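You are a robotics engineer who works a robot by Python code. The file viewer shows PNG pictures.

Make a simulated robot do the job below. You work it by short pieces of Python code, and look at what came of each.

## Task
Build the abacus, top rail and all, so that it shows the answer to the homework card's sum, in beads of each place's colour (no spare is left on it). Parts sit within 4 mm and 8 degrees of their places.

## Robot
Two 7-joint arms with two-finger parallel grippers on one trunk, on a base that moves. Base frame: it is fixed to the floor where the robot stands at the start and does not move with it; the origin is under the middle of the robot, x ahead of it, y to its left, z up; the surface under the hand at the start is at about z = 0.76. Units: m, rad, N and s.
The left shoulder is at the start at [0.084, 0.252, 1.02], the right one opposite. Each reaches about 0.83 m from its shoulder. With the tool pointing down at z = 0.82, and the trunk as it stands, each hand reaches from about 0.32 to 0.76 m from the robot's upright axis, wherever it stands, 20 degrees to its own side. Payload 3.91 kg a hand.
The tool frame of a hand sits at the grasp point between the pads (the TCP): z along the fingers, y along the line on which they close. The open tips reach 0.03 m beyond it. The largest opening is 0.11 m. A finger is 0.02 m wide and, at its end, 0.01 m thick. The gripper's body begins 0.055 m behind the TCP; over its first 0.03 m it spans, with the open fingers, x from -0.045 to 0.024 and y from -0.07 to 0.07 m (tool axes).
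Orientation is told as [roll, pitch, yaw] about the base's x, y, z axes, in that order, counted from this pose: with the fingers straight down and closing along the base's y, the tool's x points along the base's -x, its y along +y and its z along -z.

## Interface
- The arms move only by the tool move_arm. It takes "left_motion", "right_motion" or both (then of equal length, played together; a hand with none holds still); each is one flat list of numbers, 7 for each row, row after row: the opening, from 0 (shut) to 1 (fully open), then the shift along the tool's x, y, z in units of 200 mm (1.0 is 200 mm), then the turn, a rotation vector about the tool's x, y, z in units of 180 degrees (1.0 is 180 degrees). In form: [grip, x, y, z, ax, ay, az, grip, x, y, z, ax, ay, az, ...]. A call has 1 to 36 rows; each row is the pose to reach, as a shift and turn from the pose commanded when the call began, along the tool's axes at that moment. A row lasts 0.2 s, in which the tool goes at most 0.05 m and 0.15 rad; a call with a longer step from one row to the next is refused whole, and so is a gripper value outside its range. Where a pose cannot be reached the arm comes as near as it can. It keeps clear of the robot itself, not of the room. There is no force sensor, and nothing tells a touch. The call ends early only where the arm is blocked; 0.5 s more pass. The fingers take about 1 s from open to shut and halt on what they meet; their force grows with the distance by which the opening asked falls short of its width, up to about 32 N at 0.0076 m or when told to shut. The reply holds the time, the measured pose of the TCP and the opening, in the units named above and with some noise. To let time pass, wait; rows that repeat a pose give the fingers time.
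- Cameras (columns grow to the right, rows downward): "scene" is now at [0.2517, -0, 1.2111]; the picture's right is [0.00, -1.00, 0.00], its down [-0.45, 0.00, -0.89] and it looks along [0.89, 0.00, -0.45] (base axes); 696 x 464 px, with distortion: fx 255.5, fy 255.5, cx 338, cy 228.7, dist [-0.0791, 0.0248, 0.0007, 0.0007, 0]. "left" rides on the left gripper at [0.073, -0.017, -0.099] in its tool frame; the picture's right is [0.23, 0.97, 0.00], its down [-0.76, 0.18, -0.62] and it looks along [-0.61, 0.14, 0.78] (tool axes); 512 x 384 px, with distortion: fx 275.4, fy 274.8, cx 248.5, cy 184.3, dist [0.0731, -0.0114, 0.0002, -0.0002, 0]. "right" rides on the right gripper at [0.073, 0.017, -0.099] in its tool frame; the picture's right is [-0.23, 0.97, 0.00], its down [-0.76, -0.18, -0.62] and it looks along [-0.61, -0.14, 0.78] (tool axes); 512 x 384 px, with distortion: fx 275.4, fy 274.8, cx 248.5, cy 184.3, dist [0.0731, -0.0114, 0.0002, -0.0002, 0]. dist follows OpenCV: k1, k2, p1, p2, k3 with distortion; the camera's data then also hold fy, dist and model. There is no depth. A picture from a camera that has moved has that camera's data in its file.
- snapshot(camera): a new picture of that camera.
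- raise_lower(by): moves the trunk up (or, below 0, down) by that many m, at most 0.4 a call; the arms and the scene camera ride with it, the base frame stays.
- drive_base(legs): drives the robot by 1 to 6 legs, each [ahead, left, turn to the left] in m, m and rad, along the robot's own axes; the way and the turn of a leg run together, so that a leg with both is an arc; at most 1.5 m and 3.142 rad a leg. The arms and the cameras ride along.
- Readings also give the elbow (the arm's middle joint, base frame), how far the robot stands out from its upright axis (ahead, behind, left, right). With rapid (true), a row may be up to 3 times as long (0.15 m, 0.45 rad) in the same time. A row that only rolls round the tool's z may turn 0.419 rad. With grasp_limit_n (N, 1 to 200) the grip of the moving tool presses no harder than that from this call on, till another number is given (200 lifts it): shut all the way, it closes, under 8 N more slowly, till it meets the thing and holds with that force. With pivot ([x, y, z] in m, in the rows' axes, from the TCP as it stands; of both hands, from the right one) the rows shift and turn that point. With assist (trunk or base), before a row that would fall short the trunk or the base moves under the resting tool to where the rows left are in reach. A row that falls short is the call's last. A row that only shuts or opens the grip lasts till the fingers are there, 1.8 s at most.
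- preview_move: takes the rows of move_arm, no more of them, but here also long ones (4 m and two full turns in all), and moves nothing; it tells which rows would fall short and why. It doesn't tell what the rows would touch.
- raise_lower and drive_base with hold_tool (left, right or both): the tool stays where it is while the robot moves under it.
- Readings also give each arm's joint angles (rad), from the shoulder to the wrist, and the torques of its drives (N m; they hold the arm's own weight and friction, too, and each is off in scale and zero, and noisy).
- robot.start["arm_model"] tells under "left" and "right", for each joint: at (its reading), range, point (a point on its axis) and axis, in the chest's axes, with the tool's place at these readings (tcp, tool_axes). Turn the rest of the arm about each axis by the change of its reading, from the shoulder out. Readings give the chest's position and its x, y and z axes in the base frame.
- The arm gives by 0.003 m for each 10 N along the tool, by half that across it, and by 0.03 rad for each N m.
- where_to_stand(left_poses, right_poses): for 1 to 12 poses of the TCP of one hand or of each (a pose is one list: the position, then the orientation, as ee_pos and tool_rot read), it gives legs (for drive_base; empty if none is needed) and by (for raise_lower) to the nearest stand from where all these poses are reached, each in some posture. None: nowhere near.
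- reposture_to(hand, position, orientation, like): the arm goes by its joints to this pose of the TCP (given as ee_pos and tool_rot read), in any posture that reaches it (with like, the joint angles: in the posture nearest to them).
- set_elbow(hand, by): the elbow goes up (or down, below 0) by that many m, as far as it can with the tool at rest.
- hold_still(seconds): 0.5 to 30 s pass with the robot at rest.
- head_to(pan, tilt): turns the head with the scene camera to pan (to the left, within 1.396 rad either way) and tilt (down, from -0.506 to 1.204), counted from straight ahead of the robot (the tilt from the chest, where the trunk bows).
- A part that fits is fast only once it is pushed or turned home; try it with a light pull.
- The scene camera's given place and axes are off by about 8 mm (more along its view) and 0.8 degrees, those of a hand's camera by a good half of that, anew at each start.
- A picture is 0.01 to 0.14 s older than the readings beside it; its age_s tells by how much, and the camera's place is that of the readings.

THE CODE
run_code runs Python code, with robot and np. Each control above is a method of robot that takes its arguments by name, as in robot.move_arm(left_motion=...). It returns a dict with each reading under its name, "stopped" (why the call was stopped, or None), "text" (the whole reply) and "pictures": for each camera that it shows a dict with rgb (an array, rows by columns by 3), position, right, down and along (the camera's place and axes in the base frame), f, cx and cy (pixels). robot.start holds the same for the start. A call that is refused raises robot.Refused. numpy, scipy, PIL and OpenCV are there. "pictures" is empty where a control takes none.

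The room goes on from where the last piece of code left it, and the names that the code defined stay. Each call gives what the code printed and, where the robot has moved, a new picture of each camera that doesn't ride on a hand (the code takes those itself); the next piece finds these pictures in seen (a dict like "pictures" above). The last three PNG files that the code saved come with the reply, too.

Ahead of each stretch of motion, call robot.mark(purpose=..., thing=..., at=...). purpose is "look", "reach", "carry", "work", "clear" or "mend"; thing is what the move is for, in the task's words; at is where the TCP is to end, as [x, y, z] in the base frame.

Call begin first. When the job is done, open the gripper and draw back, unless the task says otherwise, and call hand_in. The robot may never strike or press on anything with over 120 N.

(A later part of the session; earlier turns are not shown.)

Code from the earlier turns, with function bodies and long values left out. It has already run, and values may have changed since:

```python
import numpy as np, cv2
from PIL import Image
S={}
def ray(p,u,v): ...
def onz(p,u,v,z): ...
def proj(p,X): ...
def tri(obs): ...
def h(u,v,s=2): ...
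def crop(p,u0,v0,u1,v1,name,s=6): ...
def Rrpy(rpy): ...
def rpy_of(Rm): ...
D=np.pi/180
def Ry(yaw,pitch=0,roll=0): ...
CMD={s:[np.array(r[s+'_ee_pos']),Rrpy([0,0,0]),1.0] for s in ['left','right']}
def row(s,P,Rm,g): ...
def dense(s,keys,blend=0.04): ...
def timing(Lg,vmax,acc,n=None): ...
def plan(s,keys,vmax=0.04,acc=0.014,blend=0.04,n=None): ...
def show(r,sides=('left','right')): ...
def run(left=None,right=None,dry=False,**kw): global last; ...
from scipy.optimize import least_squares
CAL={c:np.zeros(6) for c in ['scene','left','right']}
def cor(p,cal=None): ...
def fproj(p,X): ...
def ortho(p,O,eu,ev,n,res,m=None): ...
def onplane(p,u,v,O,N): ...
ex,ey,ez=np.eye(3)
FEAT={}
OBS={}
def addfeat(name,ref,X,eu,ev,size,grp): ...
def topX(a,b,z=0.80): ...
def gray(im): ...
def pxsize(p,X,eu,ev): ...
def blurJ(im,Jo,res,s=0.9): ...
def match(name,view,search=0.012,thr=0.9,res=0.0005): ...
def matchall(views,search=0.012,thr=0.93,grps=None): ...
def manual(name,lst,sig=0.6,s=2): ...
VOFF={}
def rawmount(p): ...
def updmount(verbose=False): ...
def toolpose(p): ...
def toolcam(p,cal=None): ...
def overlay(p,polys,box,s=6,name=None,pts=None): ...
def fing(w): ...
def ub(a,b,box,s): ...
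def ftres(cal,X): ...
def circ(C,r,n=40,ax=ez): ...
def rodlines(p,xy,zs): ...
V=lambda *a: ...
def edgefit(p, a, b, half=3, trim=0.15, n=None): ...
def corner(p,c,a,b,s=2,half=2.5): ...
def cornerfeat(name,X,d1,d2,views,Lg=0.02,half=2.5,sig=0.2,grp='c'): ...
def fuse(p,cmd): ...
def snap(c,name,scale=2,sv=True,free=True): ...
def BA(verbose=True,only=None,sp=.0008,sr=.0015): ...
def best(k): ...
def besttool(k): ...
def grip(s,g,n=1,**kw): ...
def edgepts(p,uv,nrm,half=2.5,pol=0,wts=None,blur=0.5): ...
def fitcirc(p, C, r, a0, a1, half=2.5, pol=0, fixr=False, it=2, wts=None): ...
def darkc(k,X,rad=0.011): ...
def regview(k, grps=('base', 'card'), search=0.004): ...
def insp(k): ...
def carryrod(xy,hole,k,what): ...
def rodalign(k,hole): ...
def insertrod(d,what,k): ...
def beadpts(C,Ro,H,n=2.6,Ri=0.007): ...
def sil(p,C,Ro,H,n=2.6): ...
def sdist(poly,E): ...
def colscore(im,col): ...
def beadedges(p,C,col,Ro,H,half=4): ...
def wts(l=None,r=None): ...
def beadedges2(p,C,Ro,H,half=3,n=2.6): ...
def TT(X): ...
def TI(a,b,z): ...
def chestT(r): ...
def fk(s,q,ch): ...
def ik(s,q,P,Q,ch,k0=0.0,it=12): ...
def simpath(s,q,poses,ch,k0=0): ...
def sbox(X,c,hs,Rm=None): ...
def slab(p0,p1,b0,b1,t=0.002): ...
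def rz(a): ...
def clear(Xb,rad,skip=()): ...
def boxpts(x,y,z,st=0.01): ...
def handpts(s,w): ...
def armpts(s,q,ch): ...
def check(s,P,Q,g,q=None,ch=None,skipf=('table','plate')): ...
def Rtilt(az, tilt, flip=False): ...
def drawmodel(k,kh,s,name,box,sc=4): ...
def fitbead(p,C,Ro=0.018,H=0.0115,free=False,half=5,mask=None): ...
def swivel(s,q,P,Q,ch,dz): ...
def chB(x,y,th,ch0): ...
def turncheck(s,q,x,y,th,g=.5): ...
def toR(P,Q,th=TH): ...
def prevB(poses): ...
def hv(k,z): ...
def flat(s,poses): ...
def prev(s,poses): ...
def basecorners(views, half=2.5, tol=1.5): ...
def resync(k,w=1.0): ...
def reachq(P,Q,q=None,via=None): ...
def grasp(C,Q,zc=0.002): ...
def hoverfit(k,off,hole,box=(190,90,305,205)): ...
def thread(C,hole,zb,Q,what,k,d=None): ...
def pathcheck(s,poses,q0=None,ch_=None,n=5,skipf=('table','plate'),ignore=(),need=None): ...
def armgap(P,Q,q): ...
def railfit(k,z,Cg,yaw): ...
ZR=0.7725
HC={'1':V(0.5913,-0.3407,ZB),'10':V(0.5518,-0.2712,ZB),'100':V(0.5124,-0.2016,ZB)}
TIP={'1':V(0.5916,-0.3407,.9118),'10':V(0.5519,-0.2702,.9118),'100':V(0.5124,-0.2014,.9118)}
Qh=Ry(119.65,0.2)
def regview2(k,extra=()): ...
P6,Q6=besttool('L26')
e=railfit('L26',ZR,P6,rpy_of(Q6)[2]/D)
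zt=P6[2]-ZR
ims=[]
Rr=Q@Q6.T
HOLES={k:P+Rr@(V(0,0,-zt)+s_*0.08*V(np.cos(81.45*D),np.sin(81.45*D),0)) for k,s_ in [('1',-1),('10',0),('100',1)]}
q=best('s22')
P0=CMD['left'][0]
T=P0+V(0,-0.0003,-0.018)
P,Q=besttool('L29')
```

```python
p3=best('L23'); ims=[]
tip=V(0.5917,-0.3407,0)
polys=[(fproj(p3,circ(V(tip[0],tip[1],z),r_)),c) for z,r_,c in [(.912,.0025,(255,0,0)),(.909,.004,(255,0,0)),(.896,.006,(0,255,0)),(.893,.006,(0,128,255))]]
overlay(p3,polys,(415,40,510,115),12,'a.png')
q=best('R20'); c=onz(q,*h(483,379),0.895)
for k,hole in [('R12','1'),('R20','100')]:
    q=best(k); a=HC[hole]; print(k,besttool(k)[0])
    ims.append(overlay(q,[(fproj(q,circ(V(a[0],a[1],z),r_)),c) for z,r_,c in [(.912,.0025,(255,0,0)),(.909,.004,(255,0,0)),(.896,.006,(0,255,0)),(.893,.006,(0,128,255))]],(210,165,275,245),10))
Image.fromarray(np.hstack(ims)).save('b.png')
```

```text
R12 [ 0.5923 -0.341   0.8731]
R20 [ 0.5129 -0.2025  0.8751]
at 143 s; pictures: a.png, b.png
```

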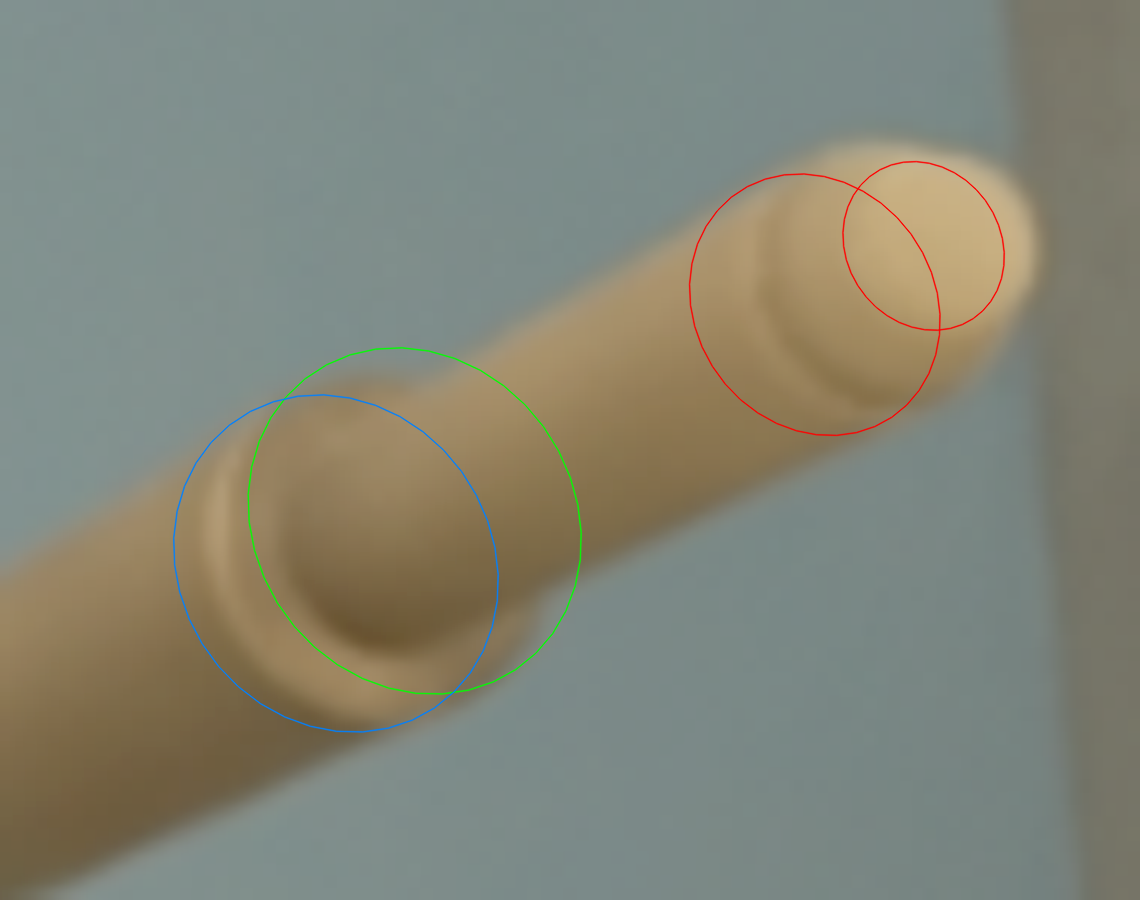

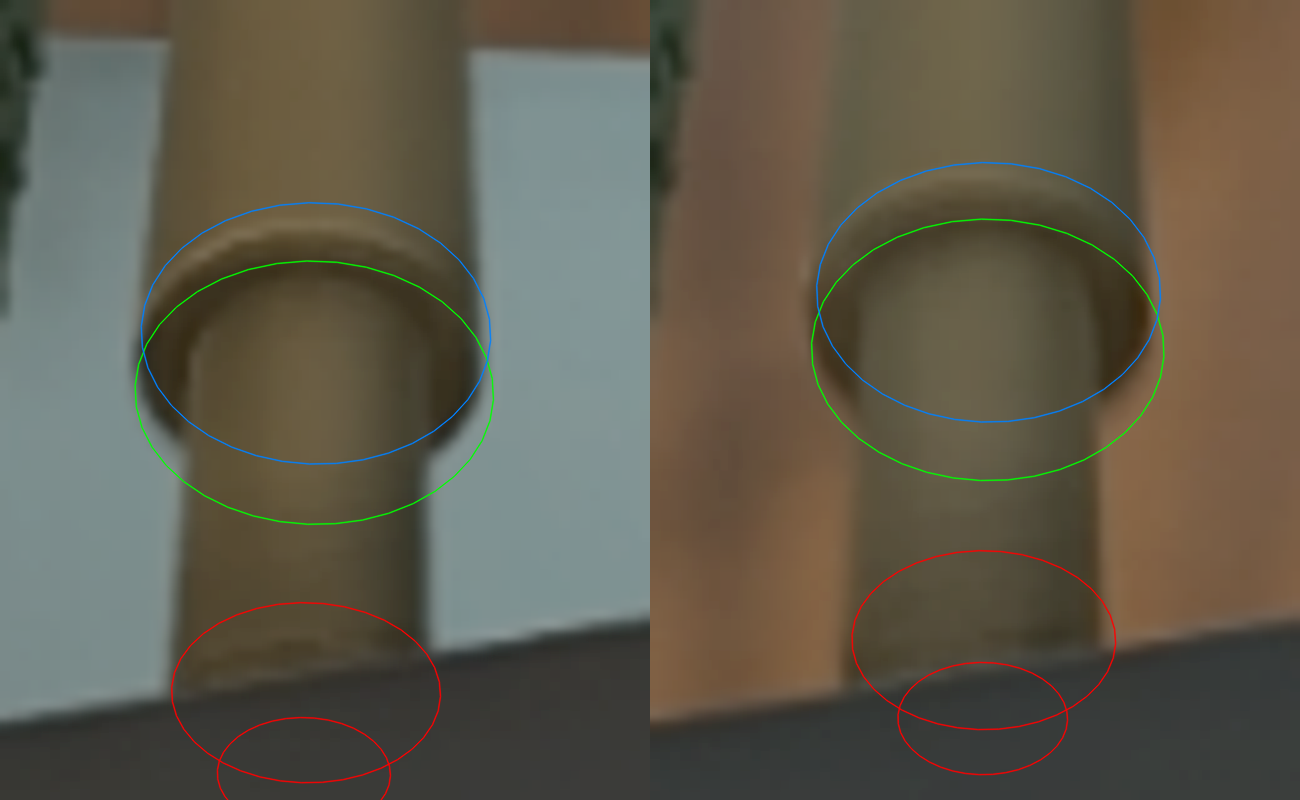

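```python
for k,top,bot in [('L3',(914,294),(891,272)),('L5',(191,396),(207,380))]:
    q=best(k)
    for zt_ in [0.7725,0.7735]:
        X=onz(q,*h(*top),zt_); zs=np.linspace(0,0.03,301); e=np.linalg.norm(fproj(q,X-np.outer(zs,ez))-h(*bot),axis=1); print(k,zt_,X,'thick',zs[e.argmin()],round(e.min(),2))
q=best('L3'); X=onz(q,*h(914,294),0.773)
overlay(q,[],(430,110,512,165),14,'a.png',pts=[(fproj(q,X-ez*t)[0],c) for t,c in [(0,(255,255,255)),(.012,(255,0,0)),(.014,(0,255,0))]]);
```

```text
L3 0.7725 [0.599  0.2984 0.7725] thick 0.0133 0.66
L3 0.7735 [0.5997 0.2977 0.7735] thick 0.013199999999999998 0.66
L5 0.7725 [0.5435 0.1038 0.7725] thick 0.0214 2.11
L5 0.7735 [0.5435 0.1026 0.7735] thick 0.0214 2.11
at 143 s; pictures: a.png
```

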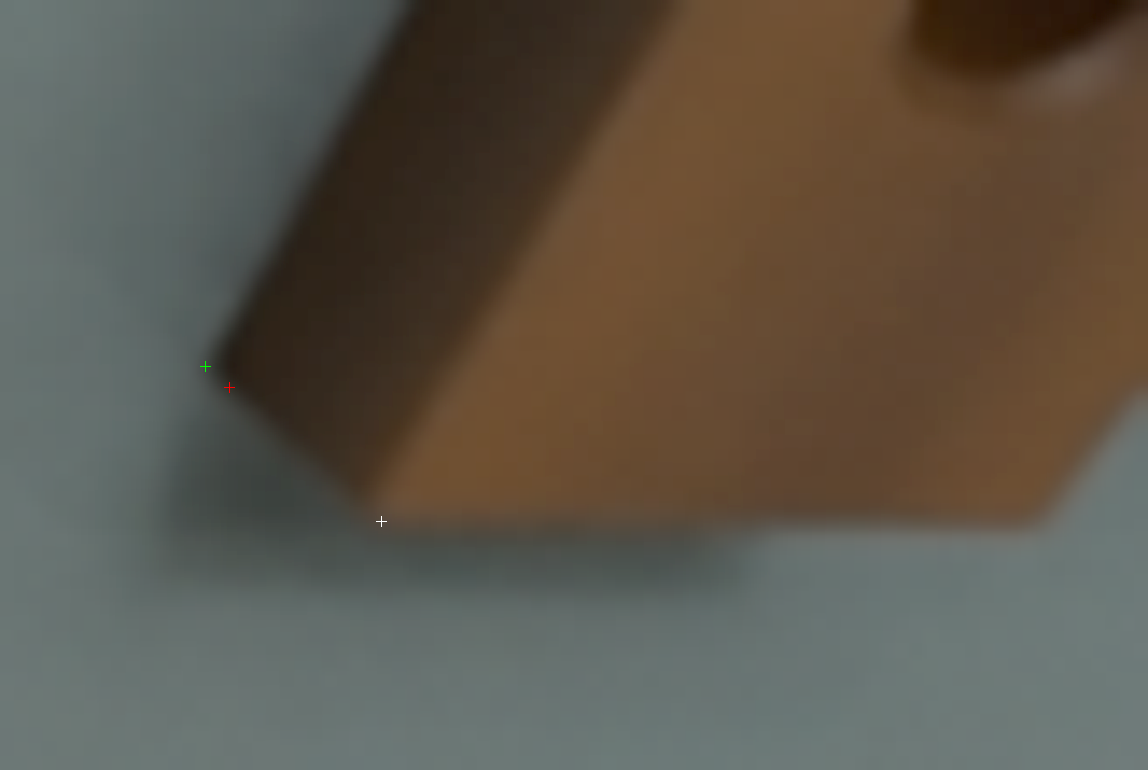

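```python
P0=CMD['left'][0]; T=V(P0[0],P0[1],0.9292); E_=V(0.49,-0.06,1.01)
robot.mark(purpose="clear",thing="top rail",at=E_.tolist())
r=run(left=[(V(P0[0],P0[1],0.925),Qh,0),(T,Qh,0),(T,Qh,0.55)])
p=snap('left','L30',sv=False,free=False)
po=plan('left',[(T+V(0,0,0.075),Qh,.55),(E_,Qh,.7)],blend=0.035,vmax=0.035); pathcheck('left',po,n=3,need=10)
r=run(left=po)
snap('scene','s25'); crop(S['s25'],230,80,400,260,'a.png',6)
regview2('s25'); q=best('s25')
polys=[(fproj(q,circ(HC[k]+V(0,0,.1095),.0058)),(0,255,0)) for k in HC]
bu_=(HC['1']-HC['100'])/np.linalg.norm(HC['1']-HC['100']); bv_=V(-bu_[1],bu_[0],0)
polys.append((fproj(q,[HC['10']+V(0,0,.1095)+a*bu_*.105+b*bv_*.014 for a,b in [(-1,-1),(1,-1),(1,1),(-1,1),(-1,-1)]]),(0,255,0)))
for k,n in [('100',2),('10',3),('1',1)]:
    po_=sil(q,HC[k]+V(0,0,.0075+.015*(n-1)),.018,.014); polys.append((np.r_[po_,po_[:1]],(255,255,255)))
overlay(q,polys,(245,95,375,235),8,'b.png');
```

```text
t 143.9 stopped None
left [ 0.5513 -0.2706  0.9266] err mm [-0.5 -1.1 -2.6] rot [ -0.29   0.17 119.46] w 0.0606 q [2.349, 0.187, -1.574, 1.138, -1.431, 1.669, 0.442] tq [19.37, -0.47, 7.6, -0.2, -0.08, 0.05, -0.15]
left joints allow a turn about the tool's z of: [3.316, -2.618] | trunk travel left (down, up): [-0.282, 0.232] | robot x, y, heading: [-0.001, -0.0029, -0.539] | chest position: [0.058, -0.035, 1.0343]
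11 rows; ik err 0.0 q end [ 2.51  0.79 -1.43  1.95 -1.2   1.83  0.71] limit margin [0.46 0.57 1.   0.57 1.44 0.18 2.29] max dq 0.17
    [(23, 'fing', 'rod10', 0), (68, 'fing', 'rod100', 5), (71, 'fing', 'rod1', 0)]
t 146.7 stopped None
left [ 0.4888 -0.0608  1.0092] err mm [-1.2 -0.8 -0.8] rot [ -0.17   0.29 119.46] w 0.0765 q [2.515, 0.789, -1.431, 1.948, -1.203, 1.824, 0.707] tq [12.96, -2.95, 7.85, -1.87, -0.11, 0.06, -0.16]
left joints allow a turn about the tool's z of: [3.665, -2.443] | trunk travel left (down, up): [-0.282, 0.232] | robot x, y, heading: [-0.001, -0.0029, -0.539] | chest position: [0.0582, -0.0346, 1.0319]
s25 n 25 off [-0.1 -0.  -0.3] [ 0.   -0.04 -0.  ] rms 0.41
  used ['lab1_2', 'lab1_3', 'lab10_1', 'lab10_2', 'lab10_3', 'lab100_1', 'card0', 'card1', 'card3', 'card4', 'card5', 'card6', 'card7', 'card8', 'card9', 'card10', 'card16', 'card17', 'card19', 'card20', 'card21', 'card22', 'l100a', 'l100b', 'l1']
at 147 s; pictures: scene, s25.png, a.png, b.png
```

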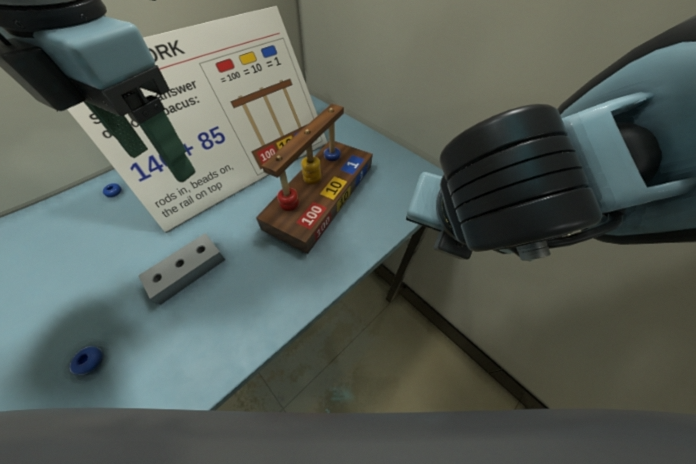

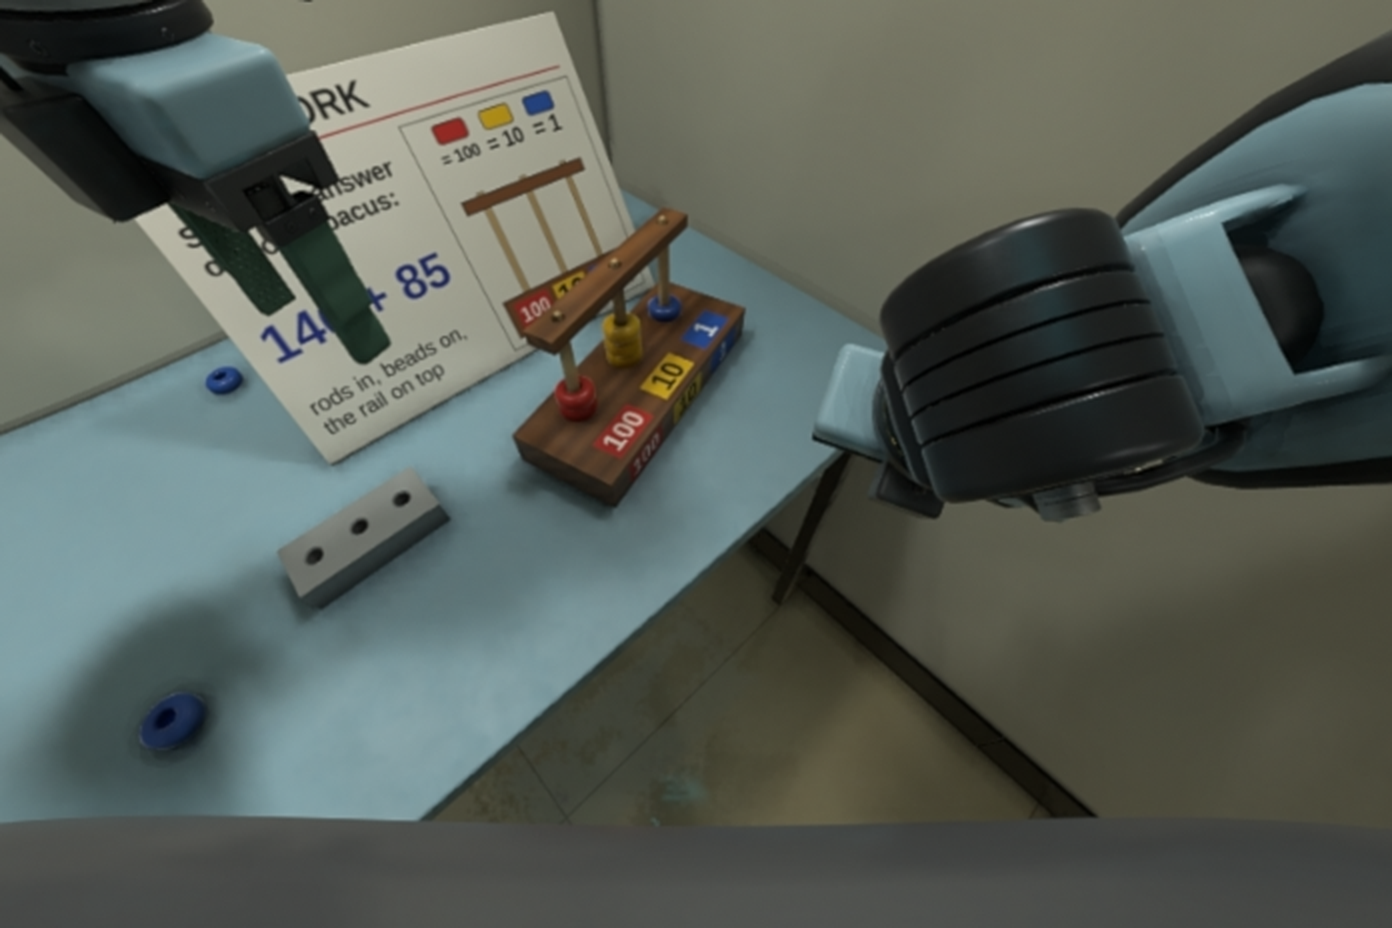

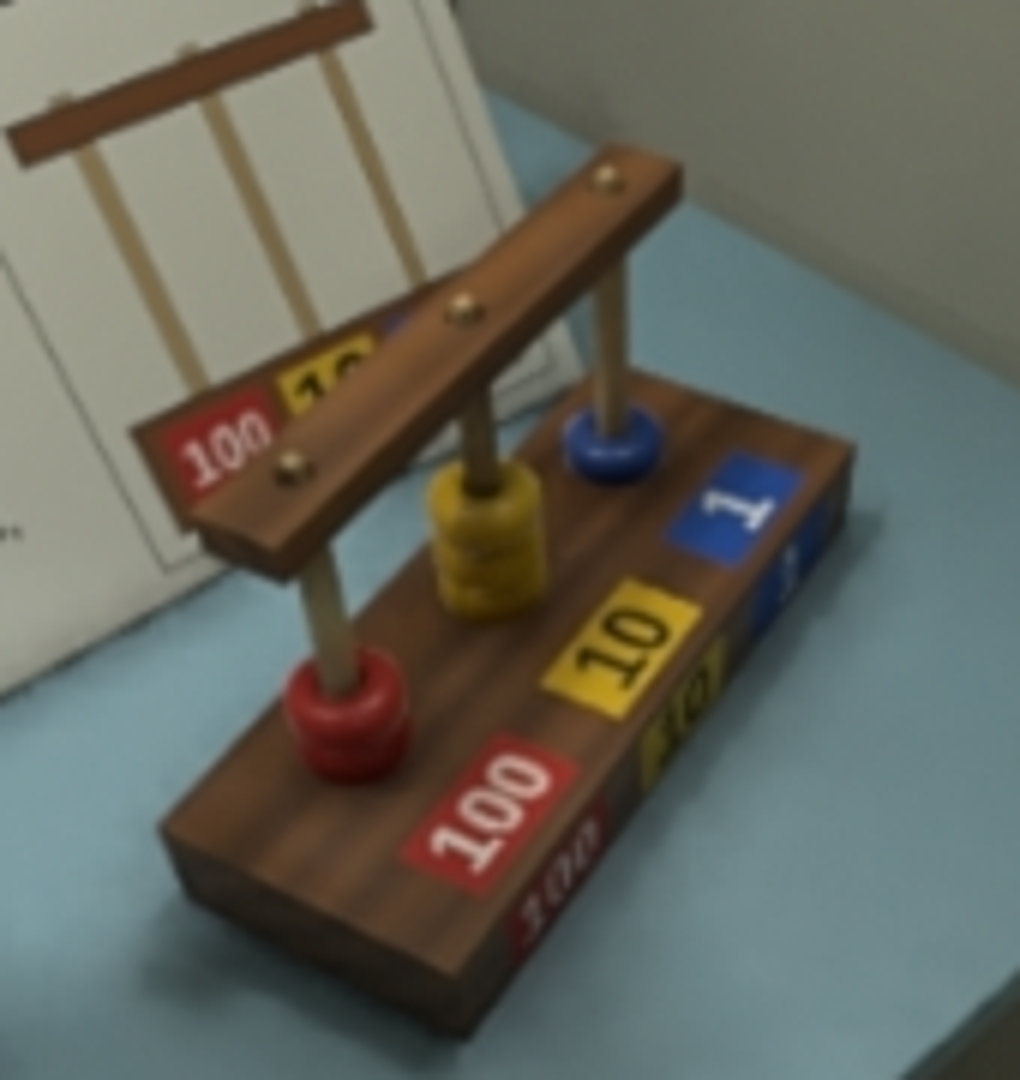

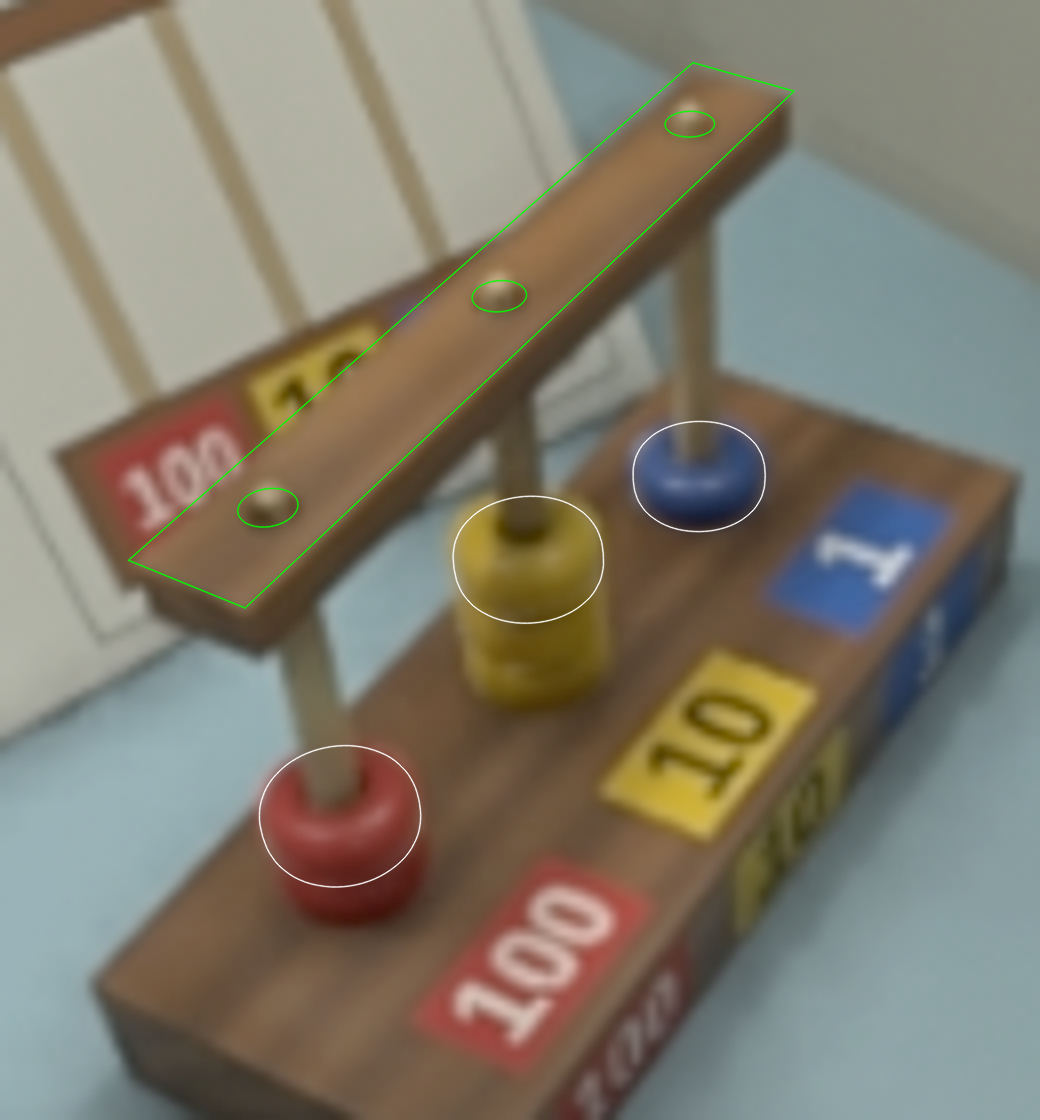

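Request:
hand_in()

```text
Handed in.
```

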